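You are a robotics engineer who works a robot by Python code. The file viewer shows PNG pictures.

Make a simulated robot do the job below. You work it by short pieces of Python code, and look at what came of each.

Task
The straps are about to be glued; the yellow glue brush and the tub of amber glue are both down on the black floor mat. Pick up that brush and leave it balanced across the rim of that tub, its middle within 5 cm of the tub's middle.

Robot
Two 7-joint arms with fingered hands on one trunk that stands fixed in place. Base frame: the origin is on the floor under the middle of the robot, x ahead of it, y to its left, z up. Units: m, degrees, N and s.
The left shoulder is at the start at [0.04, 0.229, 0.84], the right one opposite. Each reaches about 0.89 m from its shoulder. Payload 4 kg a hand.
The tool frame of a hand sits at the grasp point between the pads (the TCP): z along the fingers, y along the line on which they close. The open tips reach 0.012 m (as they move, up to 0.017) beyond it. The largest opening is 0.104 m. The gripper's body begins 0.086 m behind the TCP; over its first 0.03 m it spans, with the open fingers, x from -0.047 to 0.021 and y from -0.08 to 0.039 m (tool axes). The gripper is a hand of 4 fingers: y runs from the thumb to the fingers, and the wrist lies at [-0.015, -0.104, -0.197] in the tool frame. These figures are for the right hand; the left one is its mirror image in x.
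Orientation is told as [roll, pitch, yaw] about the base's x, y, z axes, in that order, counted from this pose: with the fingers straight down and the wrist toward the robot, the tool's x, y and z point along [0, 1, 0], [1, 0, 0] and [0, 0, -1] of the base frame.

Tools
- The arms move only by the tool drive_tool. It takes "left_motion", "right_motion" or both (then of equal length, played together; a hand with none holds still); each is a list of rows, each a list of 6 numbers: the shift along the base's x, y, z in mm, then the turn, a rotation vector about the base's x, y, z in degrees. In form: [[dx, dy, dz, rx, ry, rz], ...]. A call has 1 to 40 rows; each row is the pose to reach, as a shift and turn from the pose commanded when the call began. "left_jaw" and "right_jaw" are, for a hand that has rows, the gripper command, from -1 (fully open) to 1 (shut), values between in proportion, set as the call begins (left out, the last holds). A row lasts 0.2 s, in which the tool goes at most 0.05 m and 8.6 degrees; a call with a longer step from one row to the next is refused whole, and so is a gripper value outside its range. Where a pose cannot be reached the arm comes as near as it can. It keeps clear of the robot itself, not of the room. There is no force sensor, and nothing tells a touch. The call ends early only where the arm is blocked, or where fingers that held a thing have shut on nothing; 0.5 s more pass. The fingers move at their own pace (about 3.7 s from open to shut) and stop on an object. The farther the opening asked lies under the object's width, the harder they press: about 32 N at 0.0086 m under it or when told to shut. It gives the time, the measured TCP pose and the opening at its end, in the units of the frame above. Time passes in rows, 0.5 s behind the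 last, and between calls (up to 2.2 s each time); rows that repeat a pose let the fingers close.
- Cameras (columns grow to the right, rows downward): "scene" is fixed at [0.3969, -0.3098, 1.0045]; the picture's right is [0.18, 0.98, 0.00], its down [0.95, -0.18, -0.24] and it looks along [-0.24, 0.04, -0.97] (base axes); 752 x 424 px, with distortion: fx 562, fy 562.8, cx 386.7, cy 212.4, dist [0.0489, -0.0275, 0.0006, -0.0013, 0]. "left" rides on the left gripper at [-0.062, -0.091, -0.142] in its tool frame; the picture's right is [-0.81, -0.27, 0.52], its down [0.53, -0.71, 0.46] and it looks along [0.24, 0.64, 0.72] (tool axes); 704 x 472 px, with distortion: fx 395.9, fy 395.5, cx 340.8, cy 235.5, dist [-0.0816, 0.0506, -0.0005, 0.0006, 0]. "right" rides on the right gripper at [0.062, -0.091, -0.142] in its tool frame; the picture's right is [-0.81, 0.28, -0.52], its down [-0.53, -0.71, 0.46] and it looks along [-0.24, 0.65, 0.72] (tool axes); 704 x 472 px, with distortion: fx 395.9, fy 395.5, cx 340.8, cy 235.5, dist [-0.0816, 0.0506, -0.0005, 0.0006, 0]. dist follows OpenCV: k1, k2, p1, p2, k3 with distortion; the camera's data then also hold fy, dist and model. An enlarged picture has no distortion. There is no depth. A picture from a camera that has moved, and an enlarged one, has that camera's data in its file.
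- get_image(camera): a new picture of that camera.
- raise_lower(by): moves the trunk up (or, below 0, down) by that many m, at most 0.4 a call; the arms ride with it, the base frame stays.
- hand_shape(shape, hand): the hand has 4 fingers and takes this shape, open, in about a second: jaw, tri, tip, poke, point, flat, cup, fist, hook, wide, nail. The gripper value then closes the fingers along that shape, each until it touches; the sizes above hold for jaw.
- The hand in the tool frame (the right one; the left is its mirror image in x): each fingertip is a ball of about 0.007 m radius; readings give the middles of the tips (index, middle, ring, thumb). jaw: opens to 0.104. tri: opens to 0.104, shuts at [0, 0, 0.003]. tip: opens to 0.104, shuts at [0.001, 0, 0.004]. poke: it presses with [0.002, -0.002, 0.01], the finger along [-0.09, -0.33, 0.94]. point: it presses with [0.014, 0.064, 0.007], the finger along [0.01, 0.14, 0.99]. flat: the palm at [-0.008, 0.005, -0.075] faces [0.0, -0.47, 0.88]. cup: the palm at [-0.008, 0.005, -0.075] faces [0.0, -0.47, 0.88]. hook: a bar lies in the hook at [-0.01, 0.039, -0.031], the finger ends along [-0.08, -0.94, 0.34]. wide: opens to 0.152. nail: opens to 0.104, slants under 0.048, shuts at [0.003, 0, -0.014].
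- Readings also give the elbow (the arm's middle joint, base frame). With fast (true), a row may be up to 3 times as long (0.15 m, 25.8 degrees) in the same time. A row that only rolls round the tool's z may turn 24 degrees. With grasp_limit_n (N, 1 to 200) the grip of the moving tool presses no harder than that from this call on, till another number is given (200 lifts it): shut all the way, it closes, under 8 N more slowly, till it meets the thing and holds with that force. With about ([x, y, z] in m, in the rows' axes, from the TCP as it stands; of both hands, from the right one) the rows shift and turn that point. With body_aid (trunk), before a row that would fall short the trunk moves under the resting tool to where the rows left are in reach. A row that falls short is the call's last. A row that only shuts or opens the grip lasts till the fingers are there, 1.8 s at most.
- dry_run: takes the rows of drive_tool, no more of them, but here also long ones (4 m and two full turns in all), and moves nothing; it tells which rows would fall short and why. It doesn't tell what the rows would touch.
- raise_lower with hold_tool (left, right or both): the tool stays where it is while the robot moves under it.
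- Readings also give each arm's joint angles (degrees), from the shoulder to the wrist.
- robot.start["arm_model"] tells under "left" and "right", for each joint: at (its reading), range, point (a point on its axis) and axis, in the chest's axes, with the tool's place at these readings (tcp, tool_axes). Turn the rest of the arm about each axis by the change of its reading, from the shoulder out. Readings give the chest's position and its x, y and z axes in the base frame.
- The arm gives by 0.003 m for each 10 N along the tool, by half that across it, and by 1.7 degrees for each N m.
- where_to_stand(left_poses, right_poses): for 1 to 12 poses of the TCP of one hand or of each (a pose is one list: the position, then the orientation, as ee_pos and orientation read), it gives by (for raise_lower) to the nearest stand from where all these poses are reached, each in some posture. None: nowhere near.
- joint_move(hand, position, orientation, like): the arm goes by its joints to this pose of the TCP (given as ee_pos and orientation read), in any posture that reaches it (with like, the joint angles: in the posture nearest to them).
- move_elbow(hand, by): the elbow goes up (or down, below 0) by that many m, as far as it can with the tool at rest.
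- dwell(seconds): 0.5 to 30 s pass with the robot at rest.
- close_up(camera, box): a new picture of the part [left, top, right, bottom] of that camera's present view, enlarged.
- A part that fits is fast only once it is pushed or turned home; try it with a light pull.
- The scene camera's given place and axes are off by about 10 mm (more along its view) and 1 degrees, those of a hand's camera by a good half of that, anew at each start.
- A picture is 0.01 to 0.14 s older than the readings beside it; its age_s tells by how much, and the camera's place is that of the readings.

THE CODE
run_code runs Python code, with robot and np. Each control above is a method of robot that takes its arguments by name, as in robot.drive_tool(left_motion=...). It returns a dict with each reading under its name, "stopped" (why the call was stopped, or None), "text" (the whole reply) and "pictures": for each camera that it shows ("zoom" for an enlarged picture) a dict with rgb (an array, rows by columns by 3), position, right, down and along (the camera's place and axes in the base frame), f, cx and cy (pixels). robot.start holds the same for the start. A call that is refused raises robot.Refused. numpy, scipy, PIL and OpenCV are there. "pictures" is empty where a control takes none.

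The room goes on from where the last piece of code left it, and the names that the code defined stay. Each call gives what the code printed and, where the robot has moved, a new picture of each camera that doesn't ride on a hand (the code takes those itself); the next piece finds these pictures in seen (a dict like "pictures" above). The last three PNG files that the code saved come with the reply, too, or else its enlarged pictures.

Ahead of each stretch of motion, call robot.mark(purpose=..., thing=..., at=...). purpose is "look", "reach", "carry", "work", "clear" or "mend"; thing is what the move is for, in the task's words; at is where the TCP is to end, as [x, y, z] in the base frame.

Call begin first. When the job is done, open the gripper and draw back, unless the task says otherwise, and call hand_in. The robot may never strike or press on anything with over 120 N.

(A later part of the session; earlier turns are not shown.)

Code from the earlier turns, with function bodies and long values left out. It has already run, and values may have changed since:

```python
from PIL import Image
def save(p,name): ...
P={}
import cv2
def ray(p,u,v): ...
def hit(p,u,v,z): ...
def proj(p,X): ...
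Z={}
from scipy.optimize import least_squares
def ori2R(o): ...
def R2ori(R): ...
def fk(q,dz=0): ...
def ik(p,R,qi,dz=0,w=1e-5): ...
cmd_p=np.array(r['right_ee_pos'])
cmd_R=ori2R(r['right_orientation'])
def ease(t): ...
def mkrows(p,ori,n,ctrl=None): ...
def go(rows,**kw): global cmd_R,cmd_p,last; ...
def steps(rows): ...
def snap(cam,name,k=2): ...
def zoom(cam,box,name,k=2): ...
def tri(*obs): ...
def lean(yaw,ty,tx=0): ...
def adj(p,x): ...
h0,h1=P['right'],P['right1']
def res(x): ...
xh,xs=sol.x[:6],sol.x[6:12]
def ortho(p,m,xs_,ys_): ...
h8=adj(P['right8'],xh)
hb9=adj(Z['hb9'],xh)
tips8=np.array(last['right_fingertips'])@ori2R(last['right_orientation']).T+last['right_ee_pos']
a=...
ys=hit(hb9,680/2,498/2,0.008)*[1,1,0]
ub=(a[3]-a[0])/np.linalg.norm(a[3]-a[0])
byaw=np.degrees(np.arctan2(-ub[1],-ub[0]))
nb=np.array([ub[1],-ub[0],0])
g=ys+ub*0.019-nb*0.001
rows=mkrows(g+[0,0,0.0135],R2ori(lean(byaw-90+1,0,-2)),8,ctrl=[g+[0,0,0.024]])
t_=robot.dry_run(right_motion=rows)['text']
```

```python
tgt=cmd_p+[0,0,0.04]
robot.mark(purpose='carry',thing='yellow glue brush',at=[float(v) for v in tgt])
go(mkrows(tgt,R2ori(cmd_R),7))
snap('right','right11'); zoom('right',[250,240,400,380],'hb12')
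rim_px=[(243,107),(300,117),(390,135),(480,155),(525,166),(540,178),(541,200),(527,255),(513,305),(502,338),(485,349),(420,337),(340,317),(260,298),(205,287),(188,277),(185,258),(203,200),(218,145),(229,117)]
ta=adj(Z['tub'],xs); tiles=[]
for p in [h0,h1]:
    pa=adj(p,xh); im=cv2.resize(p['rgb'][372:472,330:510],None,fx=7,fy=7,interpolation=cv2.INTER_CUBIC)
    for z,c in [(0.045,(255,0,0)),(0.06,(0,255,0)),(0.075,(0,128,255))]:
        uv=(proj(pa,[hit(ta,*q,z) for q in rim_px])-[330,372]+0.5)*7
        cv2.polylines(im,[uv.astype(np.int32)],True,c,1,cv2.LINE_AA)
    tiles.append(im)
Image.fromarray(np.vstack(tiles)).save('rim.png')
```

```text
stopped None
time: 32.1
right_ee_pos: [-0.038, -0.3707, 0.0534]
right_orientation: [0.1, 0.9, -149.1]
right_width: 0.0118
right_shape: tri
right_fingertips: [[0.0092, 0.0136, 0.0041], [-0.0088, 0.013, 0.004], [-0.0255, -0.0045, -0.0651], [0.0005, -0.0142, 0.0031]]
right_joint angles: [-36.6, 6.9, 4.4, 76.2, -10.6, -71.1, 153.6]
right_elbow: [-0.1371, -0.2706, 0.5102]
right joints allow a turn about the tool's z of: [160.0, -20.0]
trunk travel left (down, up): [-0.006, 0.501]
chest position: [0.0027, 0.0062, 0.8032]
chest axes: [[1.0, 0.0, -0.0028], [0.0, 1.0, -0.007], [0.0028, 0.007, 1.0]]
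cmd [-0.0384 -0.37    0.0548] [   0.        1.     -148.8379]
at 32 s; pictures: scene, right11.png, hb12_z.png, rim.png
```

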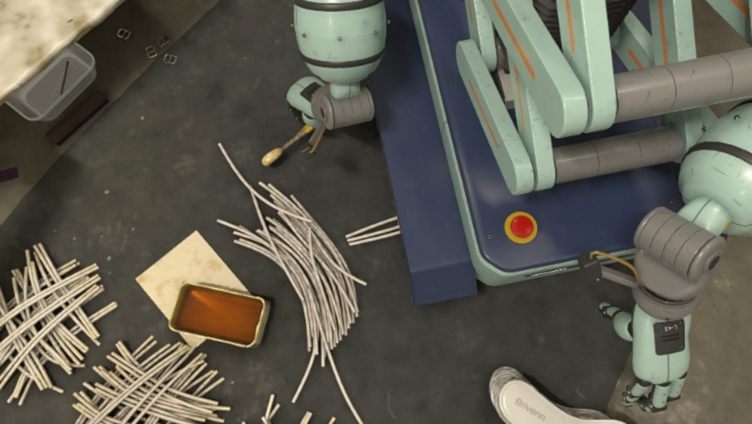

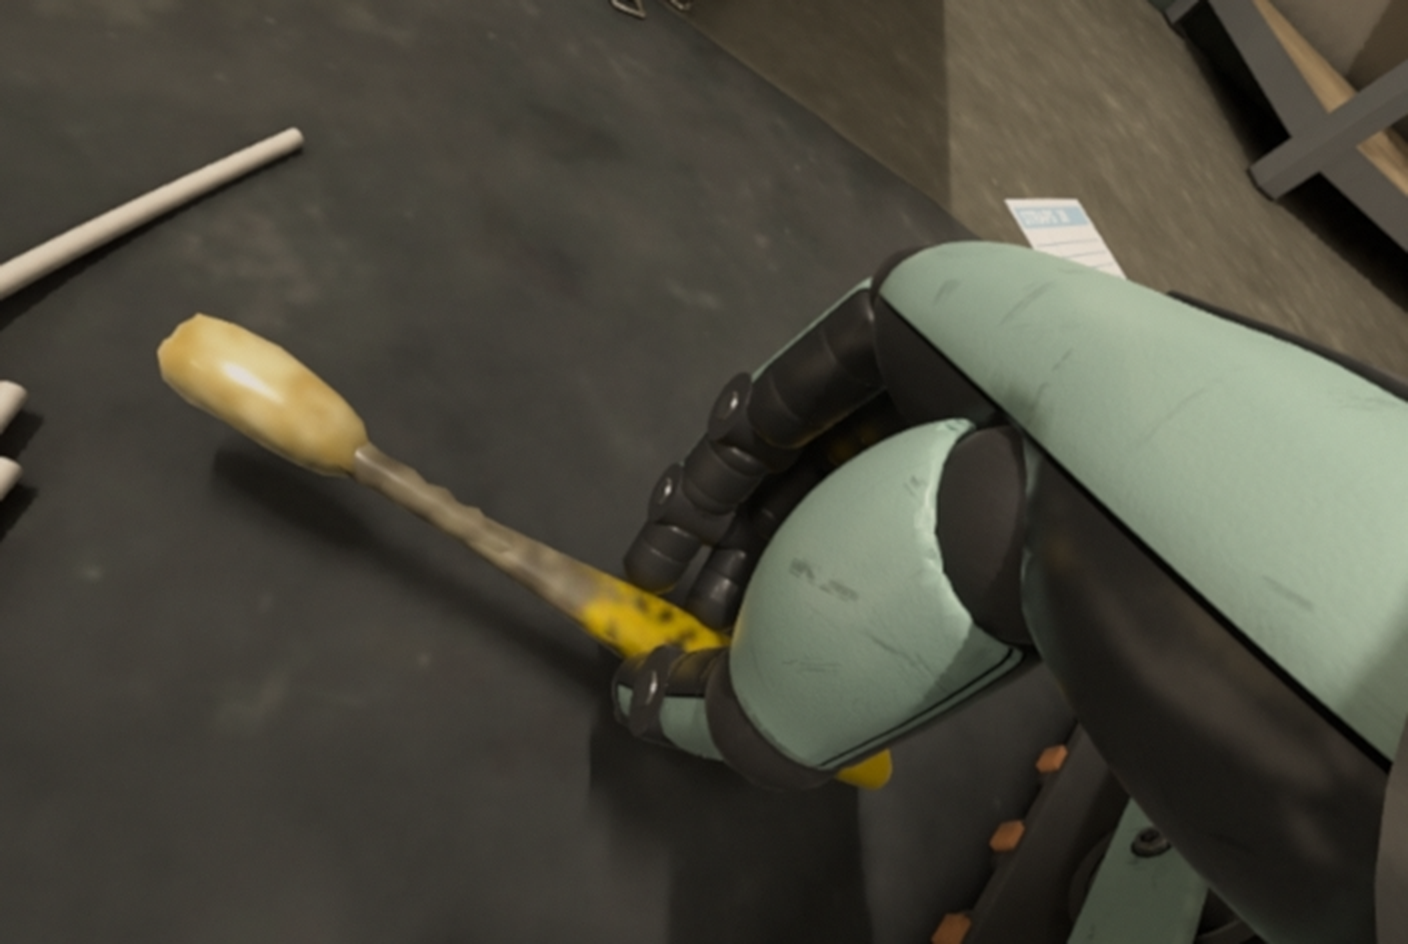

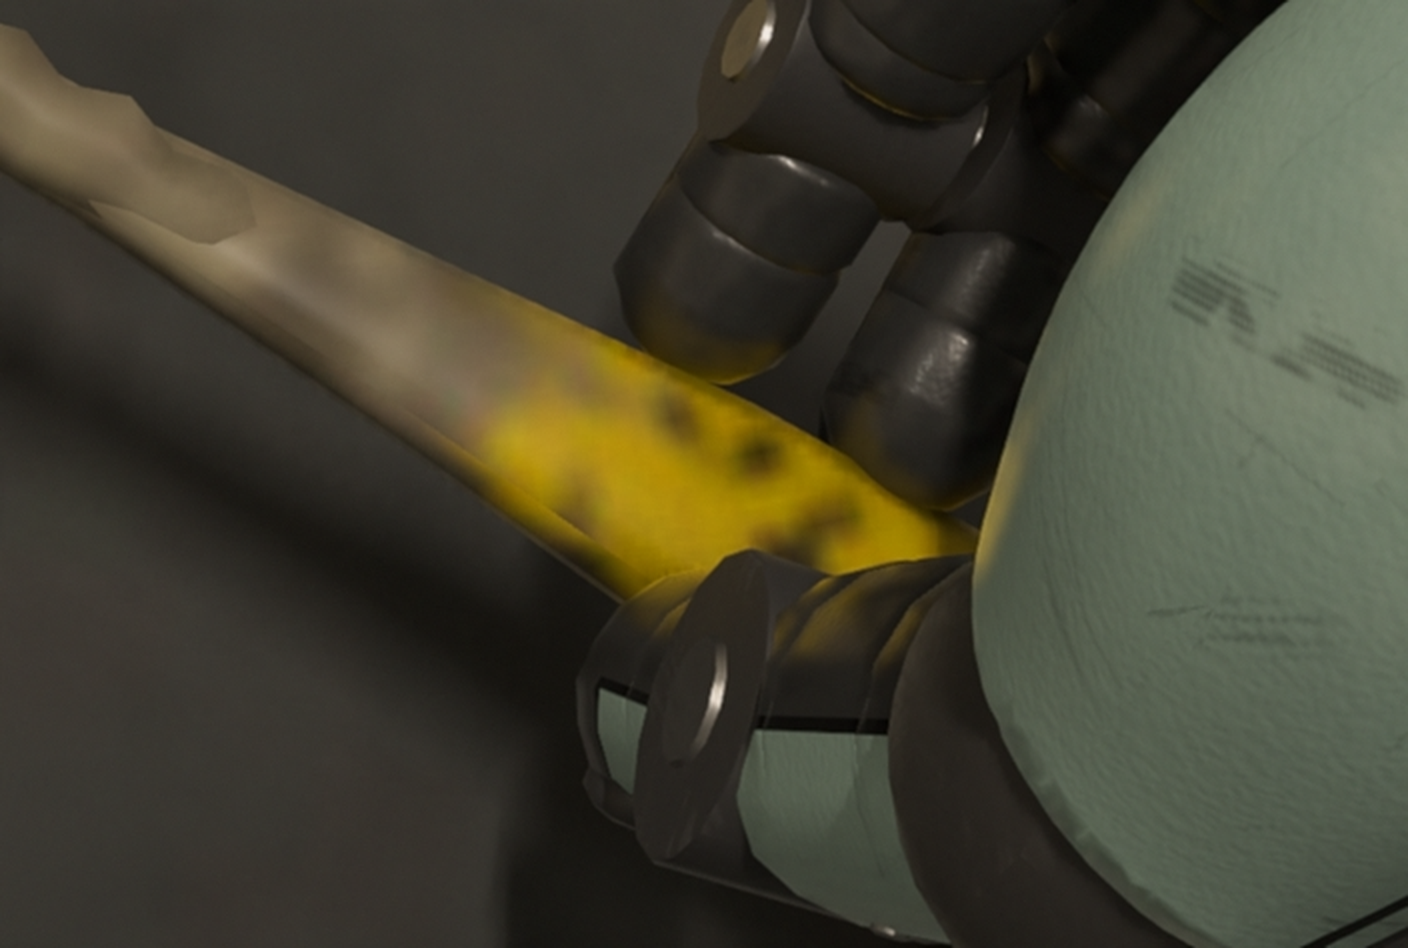

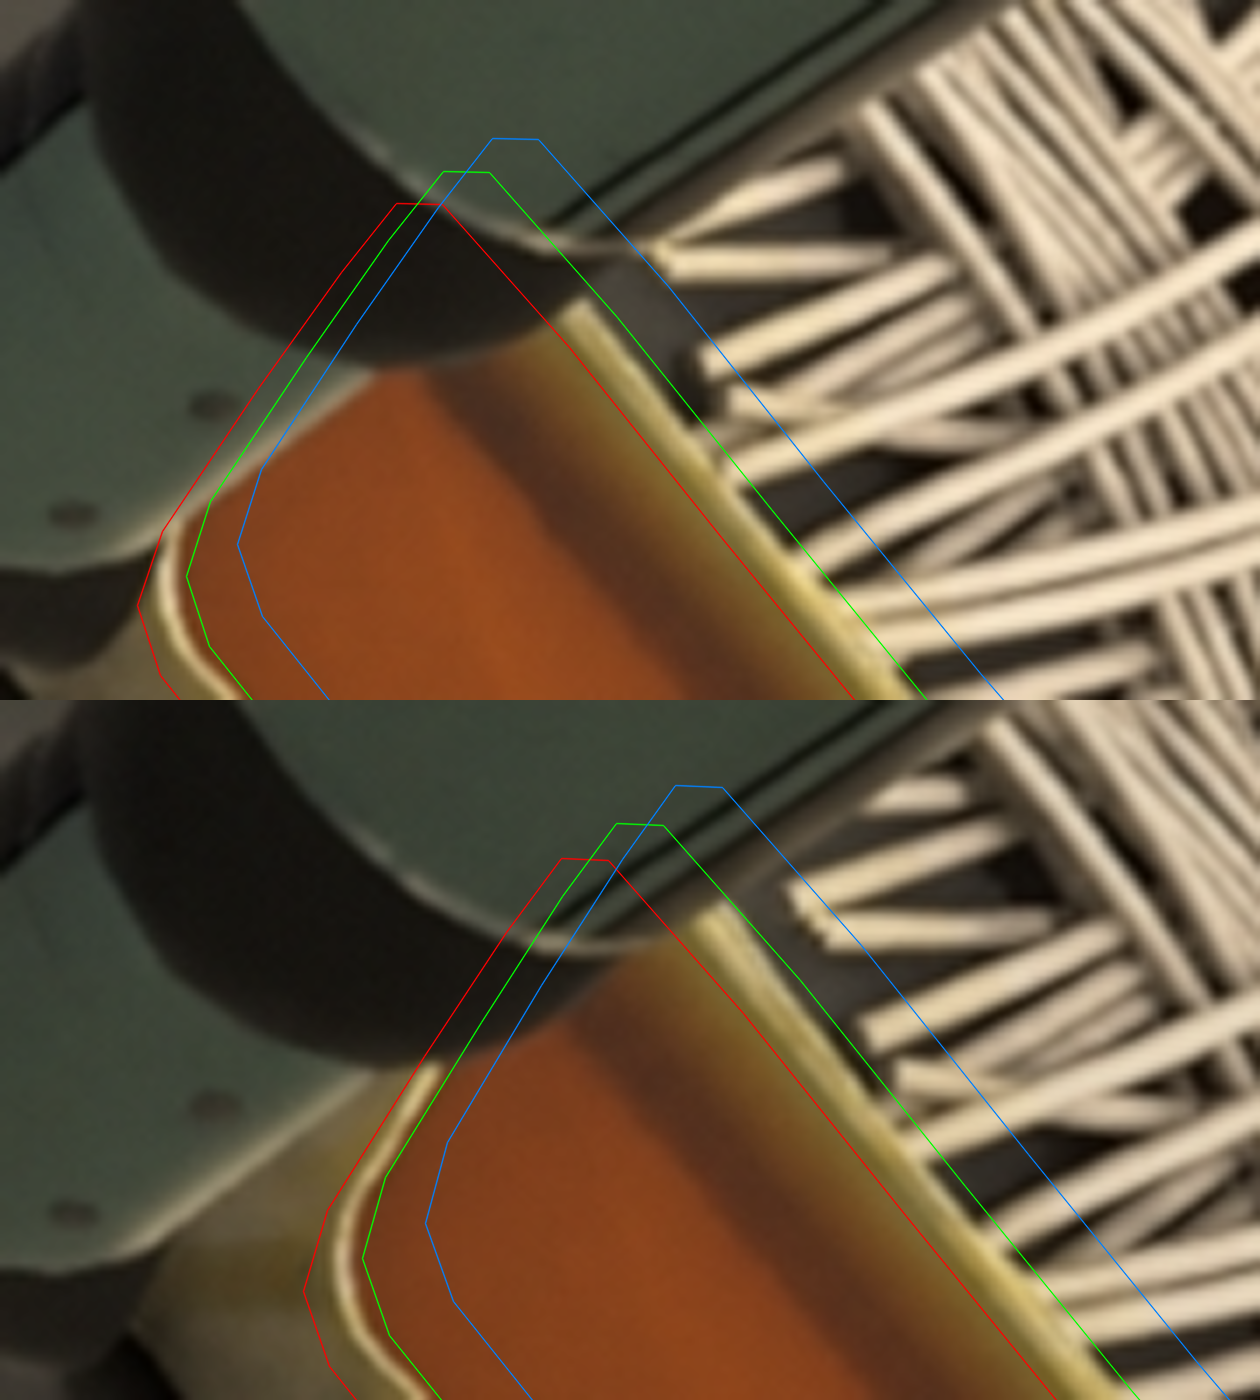

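```python
zr=0.054
RIM=np.array([hit(ta,*q,zr) for q in rim_px])
c4=[hit(ta,*uv,zr) for uv in [(232,103),(547,169),(498,352),(180,280)]]
tc=np.mean(c4,0); tl=c4[1]-c4[0]+c4[2]-c4[3]; tl/=np.linalg.norm(tl); ts=np.array([tl[1],-tl[0],0])
print(tc,np.degrees(np.arctan2(ts[1],ts[0])),((RIM-tc)@ts).round(4))
pyaw=np.degrees(np.arctan2(ts[1],ts[0]))-89
pl=tc-ts*0.022+tl*0.003; pl[2]=0.092
rows=mkrows(pl,R2ori(lean(pyaw,0,1)),17,ctrl=[cmd_p+[0.04,-0.05,0.05],pl+[-0.06,0.02,0.025]])
t_=robot.dry_run(right_motion=rows+[list(np.array(rows[-1])+[0,0,-32,0,0,0])])['text']; print(t_,steps(rows)); assert t_.startswith('every')
robot.mark(purpose='carry',thing='yellow glue brush',at=[float(pl[0]),float(pl[1]),0.066])
go(rows)
snap('right','right12'); zoom('right',[250,240,400,380],'hb13'); zoom('scene',[130,235,300,375],'tub2')
```

```text
[ 0.2702 -0.5813  0.054 ] -23.006377976667416 [-0.0387 -0.0396 -0.0402 -0.0399 -0.0394 -0.0357 -0.0265 -0.0023  0.0196
  0.0341  0.0401  0.041   0.0401  0.0395  0.04    0.0374  0.0299  0.0042
 -0.0202 -0.0331]
every row is in reach
right fingertips at the last pose, as now bent (base frame): [[0.254, -0.587, 0.055], [0.238, -0.579, 0.055], [0.23, -0.557, 0.124], [0.257, -0.557, 0.056]] (np.float64(40.33844081275868), np.float64(3.398381621475057))
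stopped None
time: 35.8
right_ee_pos: [0.2522, -0.5702, 0.0915]
right_orientation: [-0.1, 0.7, -112.3]
right_width: 0.0101
right_shape: tri
right_fingertips: [[0.0092, 0.0136, 0.0041], [-0.0088, 0.013, 0.004], [-0.0251, -0.0047, -0.0651], [-0.0003, -0.0147, 0.0039]]
right_joint angles: [-3.4, 27.7, -3.5, 53.7, -5.5, -64.3, 117.2]
right_elbow: [0.051, -0.3875, 0.4928]
right joints allow a turn about the tool's z of: [40.0, -130.0]
trunk travel left (down, up): [-0.006, 0.501]
chest position: [0.0029, 0.0062, 0.8032]
chest axes: [[1.0, 0.0, -0.003], [0.0, 1.0, -0.007], [0.003, 0.007, 1.0]]
cmd [ 0.2512 -0.57    0.092 ] [   0.        1.     -112.0064]
at 36 s; pictures: scene, right12.png, hb13_z.png, tub2_z.png
```

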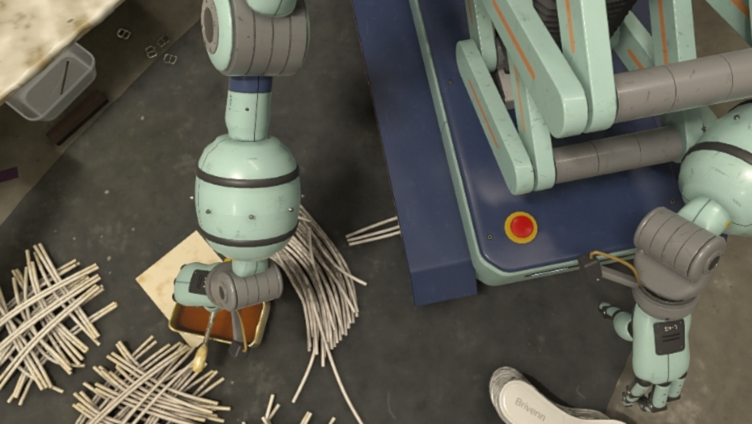

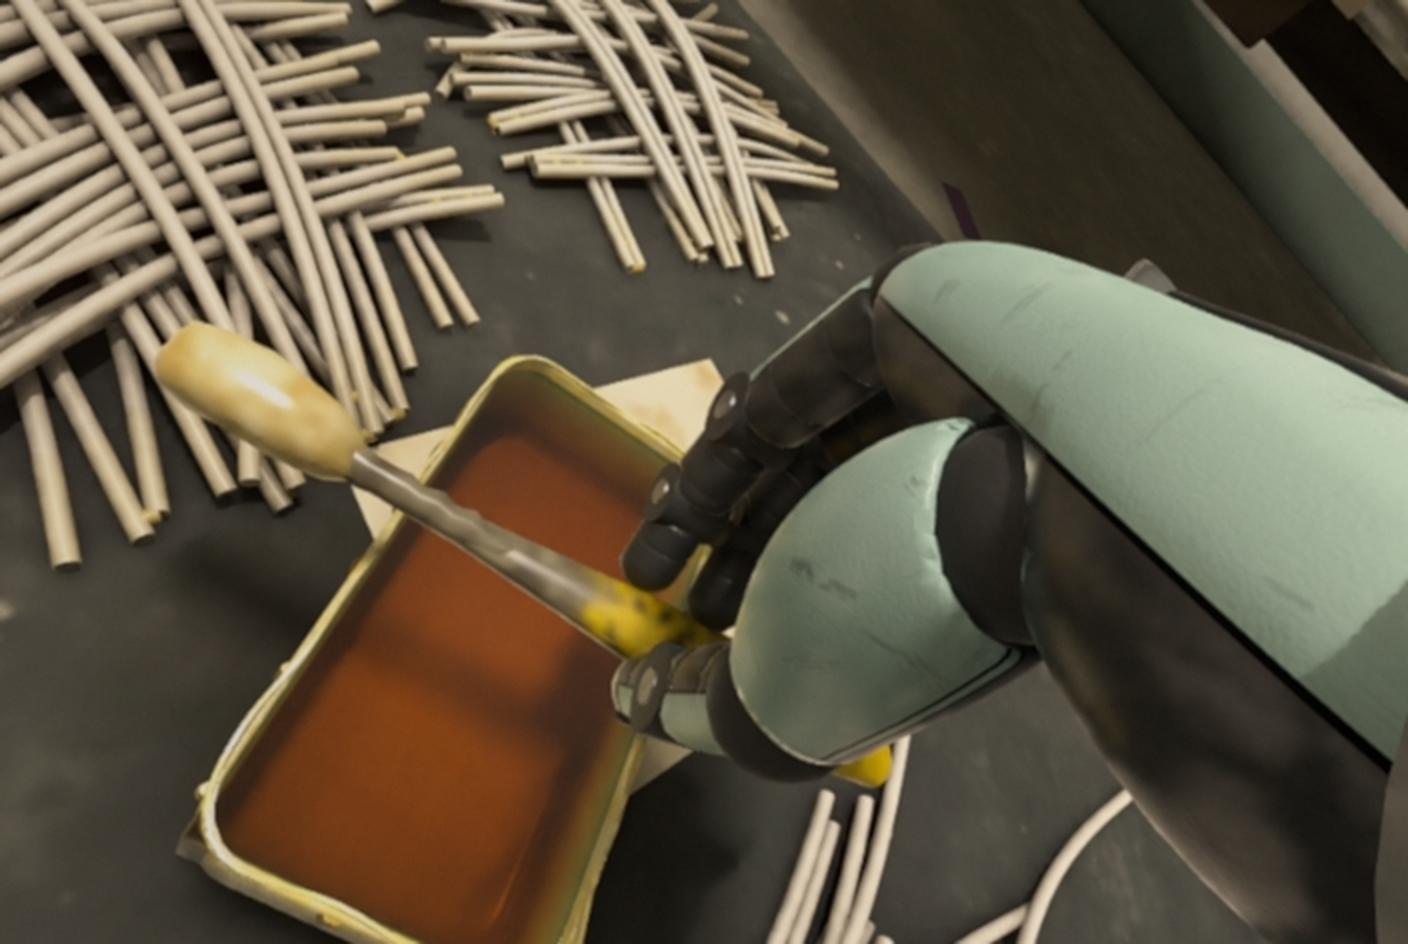

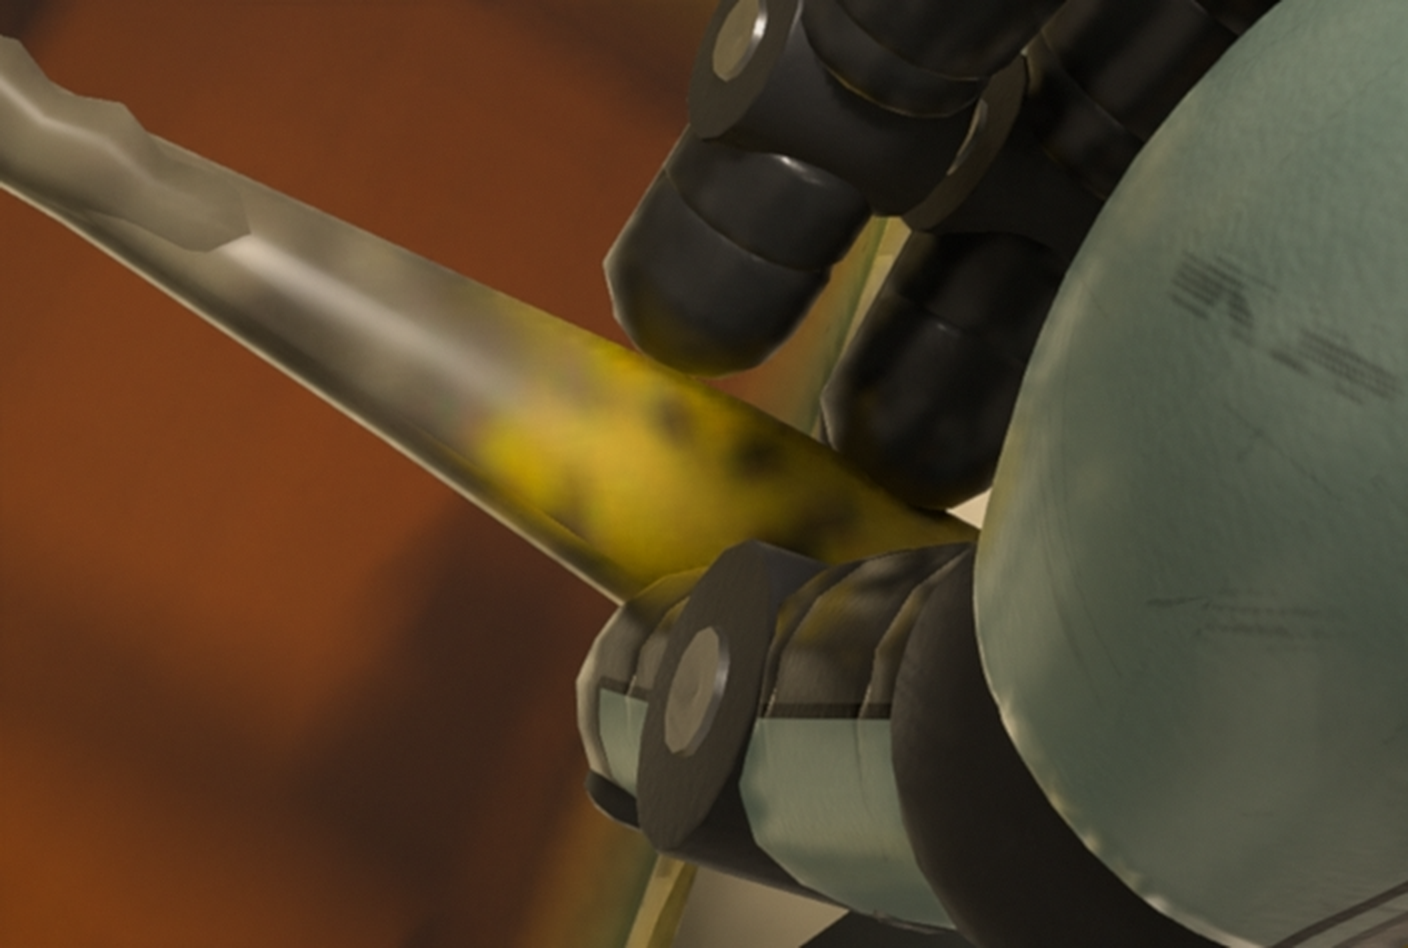

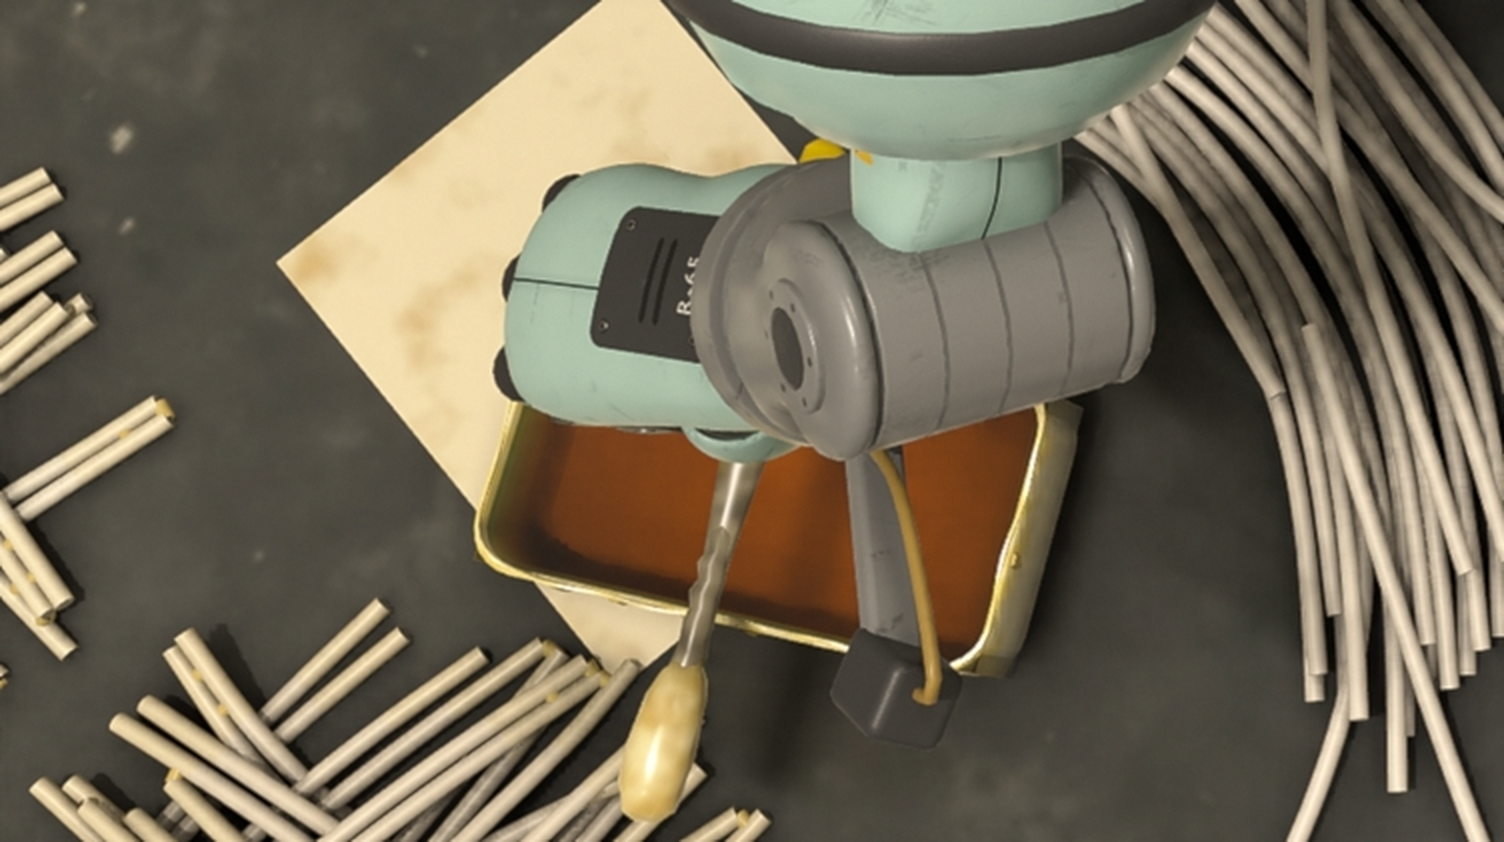

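```python
h12=adj(P['right12'],xh)
hp=[(525,360),(560,373),(610,408),(660,440),(500,372),(450,440),(385,537),(330,617),(260,707),(215,785),(208,825),(228,860),(300,888),(380,925),(632,760),(600,850),(575,920)]
def segd(X,Pl):
    best=1e9
    for a,b_ in zip(Pl,np.roll(Pl,-1,0)):
        t_=np.clip((X-a)@(b_-a)/((b_-a)@(b_-a)),0,1); best=min(best,np.linalg.norm(X-a-t_*(b_-a)))
    return best
for z in np.arange(0.046,0.064,0.002):
    Pl=np.array([hit(ta,*q,z) for q in rim_px]); Hh=np.array([hit(h12,u/2,v/2,z) for u,v in hp])
    r_=least_squares(lambda x:[segd(X+[x[0],x[1],0],Pl) for X in Hh],[1e-4,1e-4])
    print(round(z,3),round(np.sqrt(np.mean([segd(X,Pl)**2 for X in Hh]))*1000,2),r_.x,round(np.sqrt(np.mean(r_.fun**2))*1000,2))
print('paper corner',tri((h12,711/2,359/2),(ta,55,91)))
t2=adj(Z['tub2'],xs)
print('tip',tri((h12,170/2,345/2),(t2,648/2,818/2)),'base',tri((h12,358/2,467/2),(t2,688/2,664/2)),'end',tri((h12,885/2,768/2),(t2,825/2,142/2)))
h10=adj(P['right10'],xh)
a10=hit(h10,166/2,335/2,0.009); e10=hit(h10,885/2,765/2,0.007); print(a10,e10,np.linalg.norm(a10-e10))
im=cv2.resize(P['right12']['rgb'],None,fx=2,fy=2,interpolation=cv2.INTER_CUBIC)
cv2.polylines(im,[((proj(h12,RIM)+.5)*2).astype(np.int32)],True,(0,255,0),1,cv2.LINE_AA); Image.fromarray(im).save('rim2.png')
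```

```text
0.046 1.78 [-0.0007  0.0007] 1.62
0.048 1.42 [-0.001   0.0004] 1.17
0.05 1.24 [-0.0013  0.0001] 0.79
0.052 1.31 [-0.0016 -0.0002] 0.63
0.054 1.6 [-0.0019 -0.0005] 0.83
0.056 1.99 [-0.0021 -0.0007] 1.22
0.058 2.43 [-0.0024 -0.001 ] 1.67
0.06 2.9 [-0.0027 -0.0012] 2.14
0.062 3.4 [-0.003  -0.0015] 2.63
paper corner (array([ 0.1732, -0.731 ,  0.001 ]), [0.0004, 0.0004])
tip (array([ 0.358 , -0.612 ,  0.0862]), [0.0004, 0.0004]) base (array([ 0.3195, -0.6014,  0.0736]), [0.0001, 0.0001]) end (array([ 0.1871, -0.5446,  0.0819]), [0.0011, 0.0011])
[ 0.0212 -0.4724  0.009 ] [-0.0745 -0.3128  0.007 ] 0.18613121144815264
at 36 s; pictures: rim2.png
```

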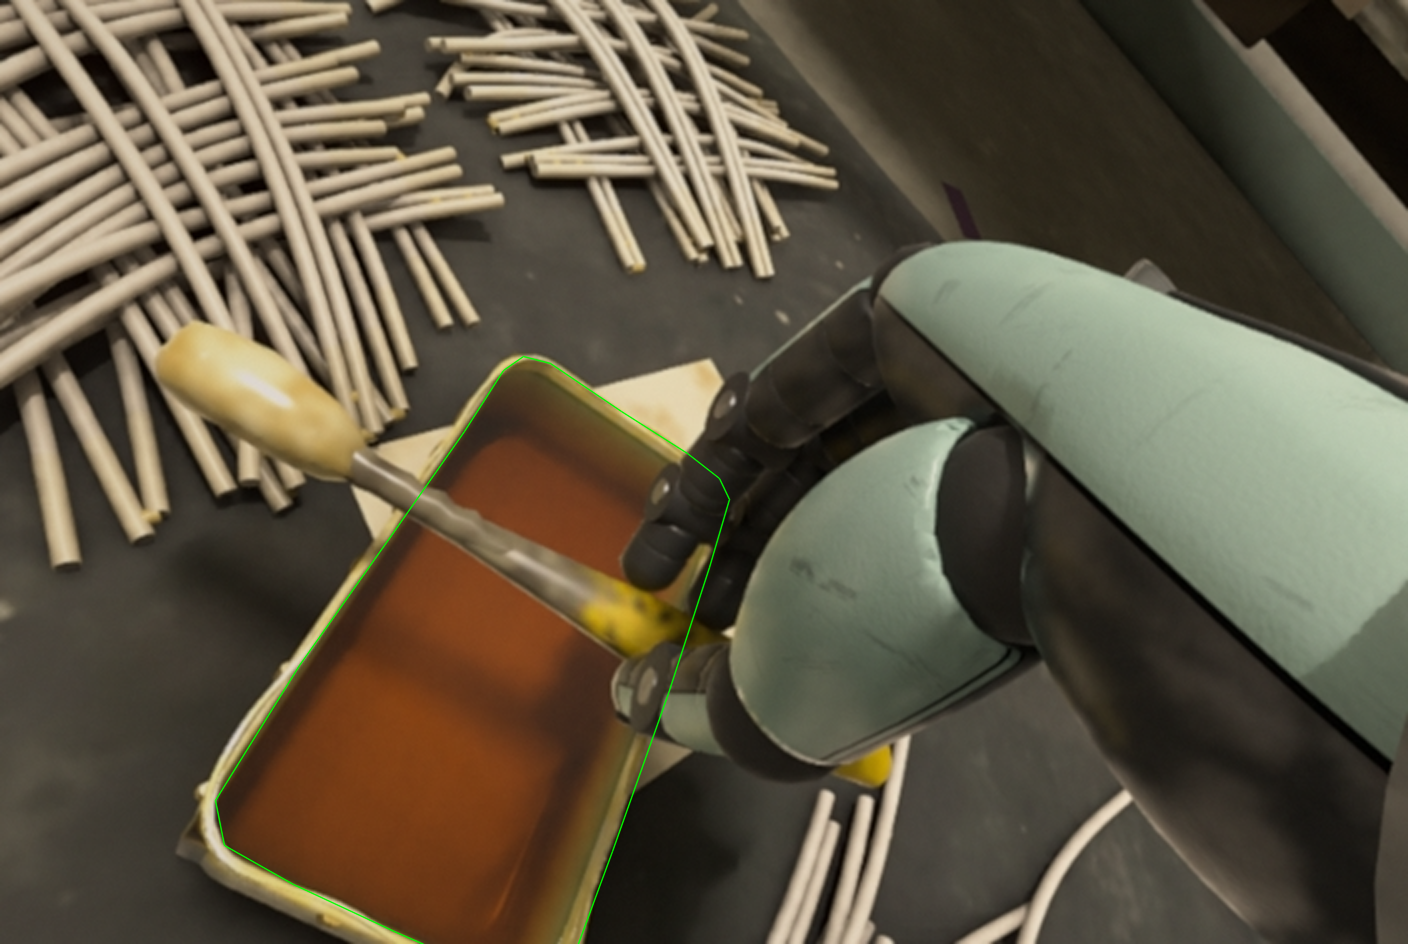

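```python
tgt=cmd_p.copy(); tgt[2]=0.0655
robot.mark(purpose='carry',thing='yellow glue brush',at=[float(v) for v in tgt])
go(mkrows(tgt,R2ori(cmd_R),7))
snap('right','right13'); zoom('right',[120,180,460,420],'hb14'); zoom('scene',[150,255,290,375],'tub3')
```

```text
stopped None
time: 37.4
right_ee_pos: [0.2521, -0.5712, 0.0664]
right_orientation: [-0.1, 0.7, -112.3]
right_width: 0.0101
right_shape: tri
right_fingertips: [[0.0092, 0.0136, 0.0041], [-0.0088, 0.013, 0.004], [-0.0251, -0.0047, -0.0651], [-0.0003, -0.0147, 0.0039]]
right_joint angles: [1.9, 25.8, -5.0, 42.1, -7.9, -57.6, 118.5]
right_elbow: [0.0813, -0.3773, 0.4917]
right joints allow a turn about the tool's z of: [20.0, -110.0]
trunk travel left (down, up): [-0.006, 0.501]
chest position: [0.0027, 0.0064, 0.8032]
chest axes: [[1.0, 0.0, -0.0028], [0.0, 1.0, -0.0073], [0.0028, 0.0073, 1.0]]
cmd [ 0.2512 -0.57    0.0655] [   0.        1.     -112.0064]
at 39 s; pictures: scene, right13.png, hb14_z.png, tub3_z.png
```

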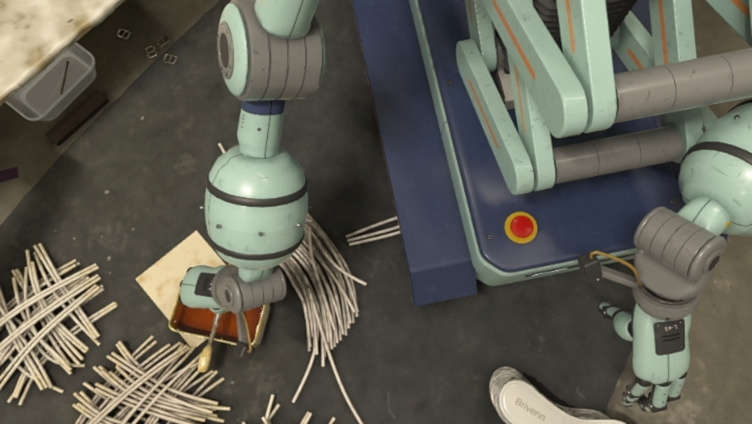

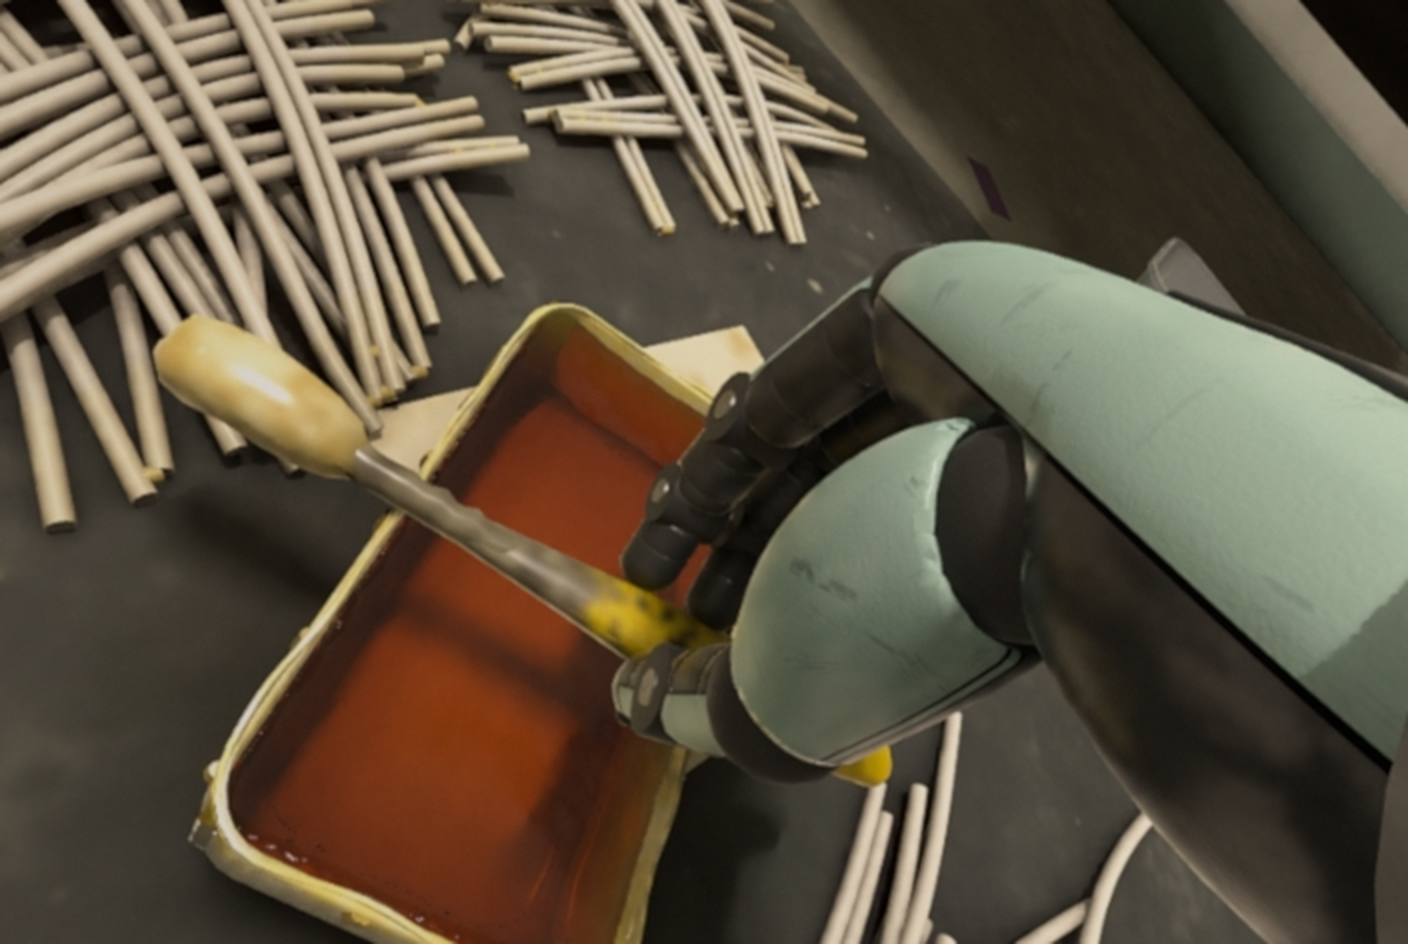

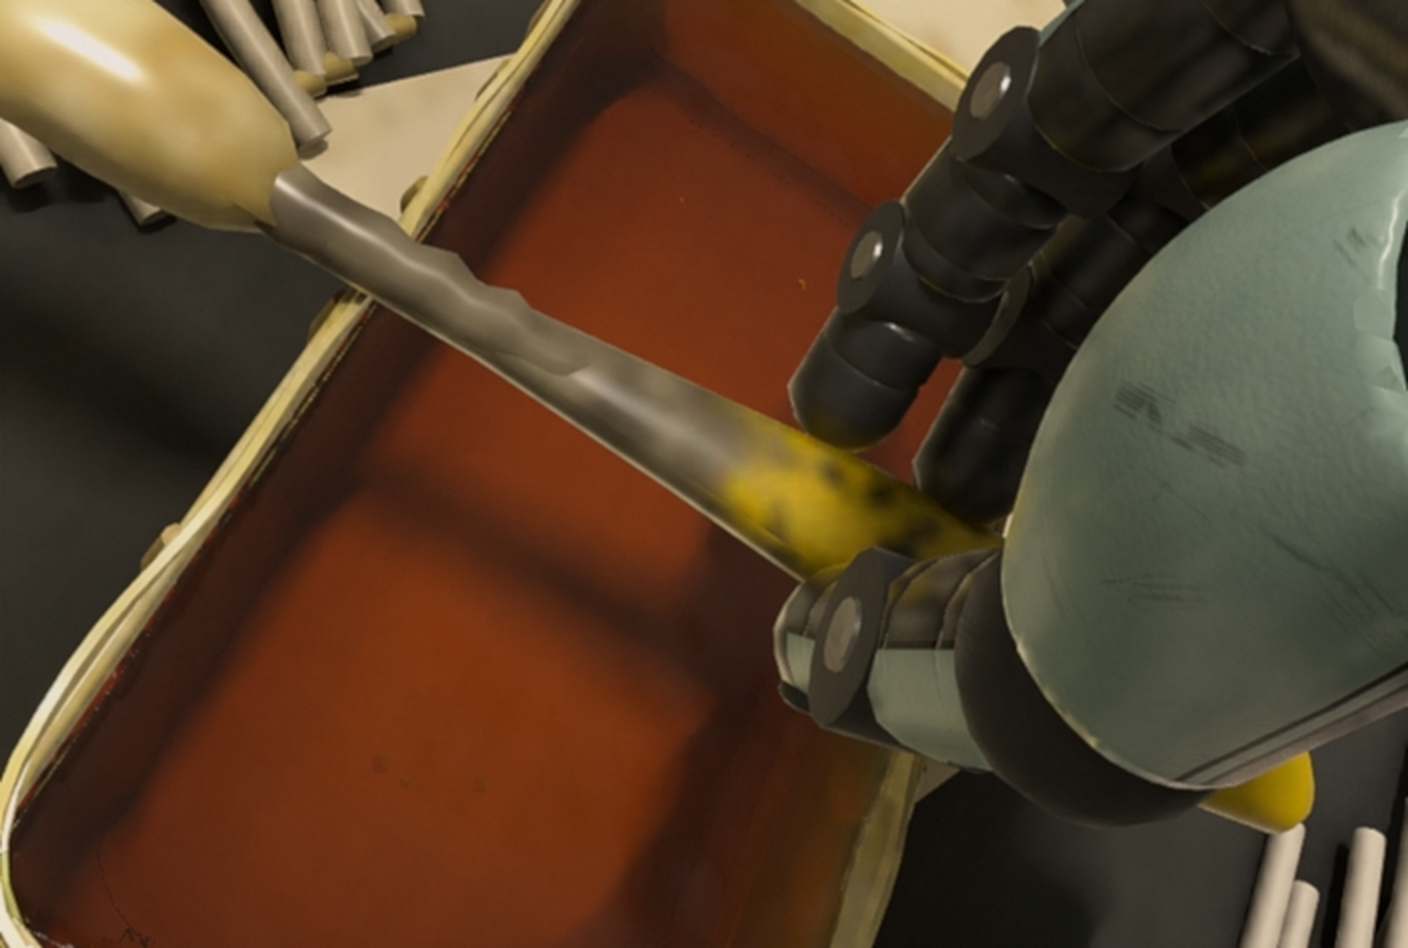

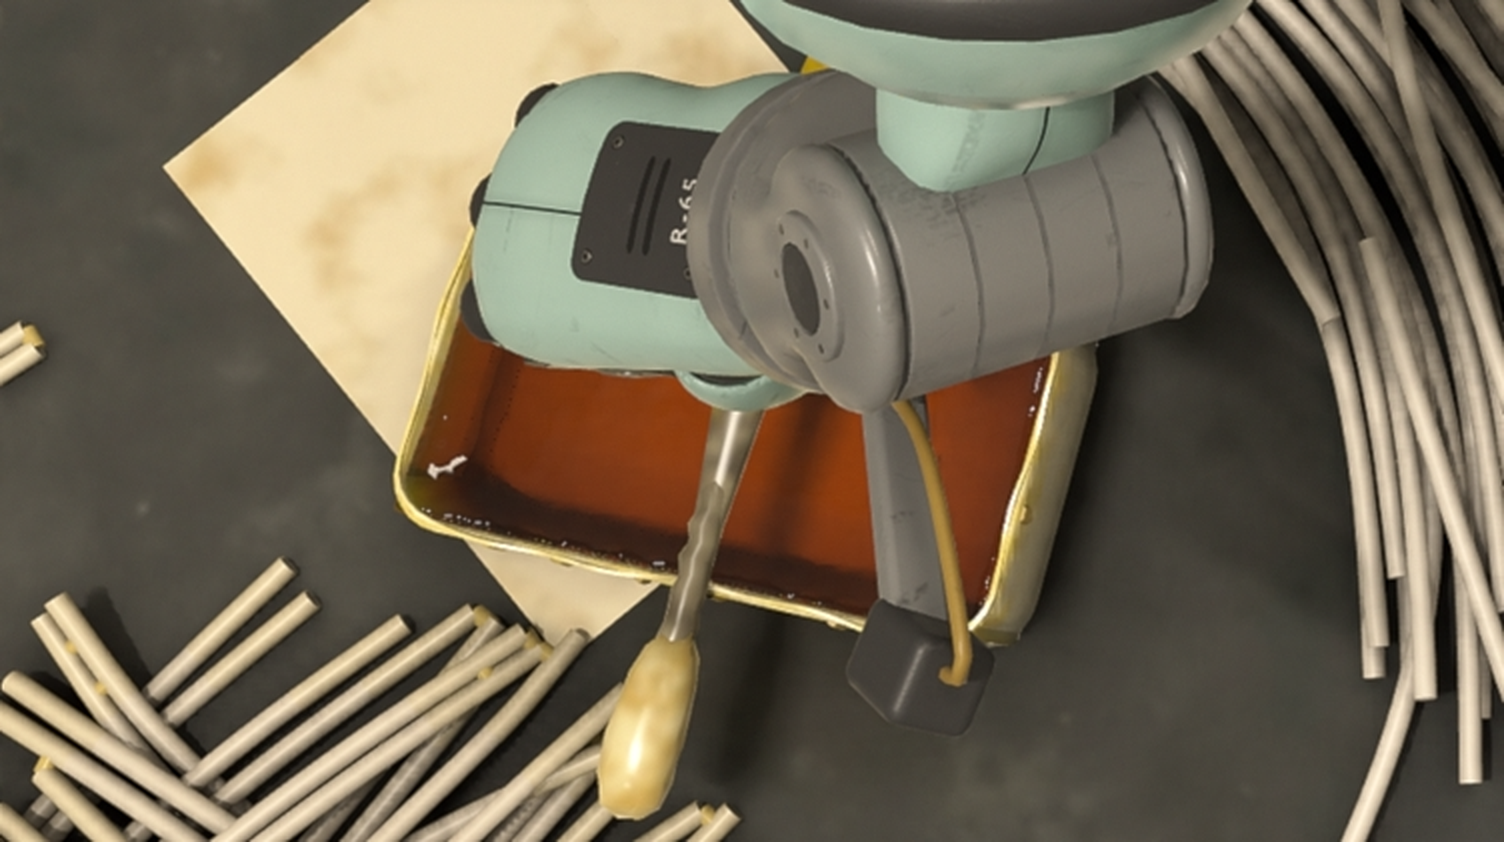

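```python
robot.mark(purpose='clear',thing='yellow glue brush',at=[float(v) for v in cmd_p])
go([[0]*6],right_jaw=0.25)
snap('right','right14'); zoom('right',[120,180,460,420],'hb15')
```

```text
stopped None
time: 40.5
right_ee_pos: [0.2518, -0.5707, 0.065]
right_orientation: [-0.1, 0.7, -112.3]
right_width: 0.039
right_shape: tri
right_fingertips: [[0.0092, 0.0271, 0.0042], [-0.0086, 0.0261, 0.0042], [-0.0245, -0.0077, -0.0566], [-0.001, -0.0273, 0.0027]]
right_joint angles: [2.0, 25.7, -5.0, 41.7, -8.0, -57.4, 118.6]
right_elbow: [0.0792, -0.3746, 0.4899]
right joints allow a turn about the tool's z of: [20.0, -110.0]
trunk travel left (down, up): [-0.006, 0.501]
chest position: [0.0029, 0.0062, 0.8032]
chest axes: [[1.0, 0.0, -0.003], [0.0, 1.0, -0.007], [0.003, 0.007, 1.0]]
cmd [ 0.2512 -0.57    0.0655] [   0.        1.     -112.0064]
at 41 s; pictures: scene, right14.png, hb15_z.png
```

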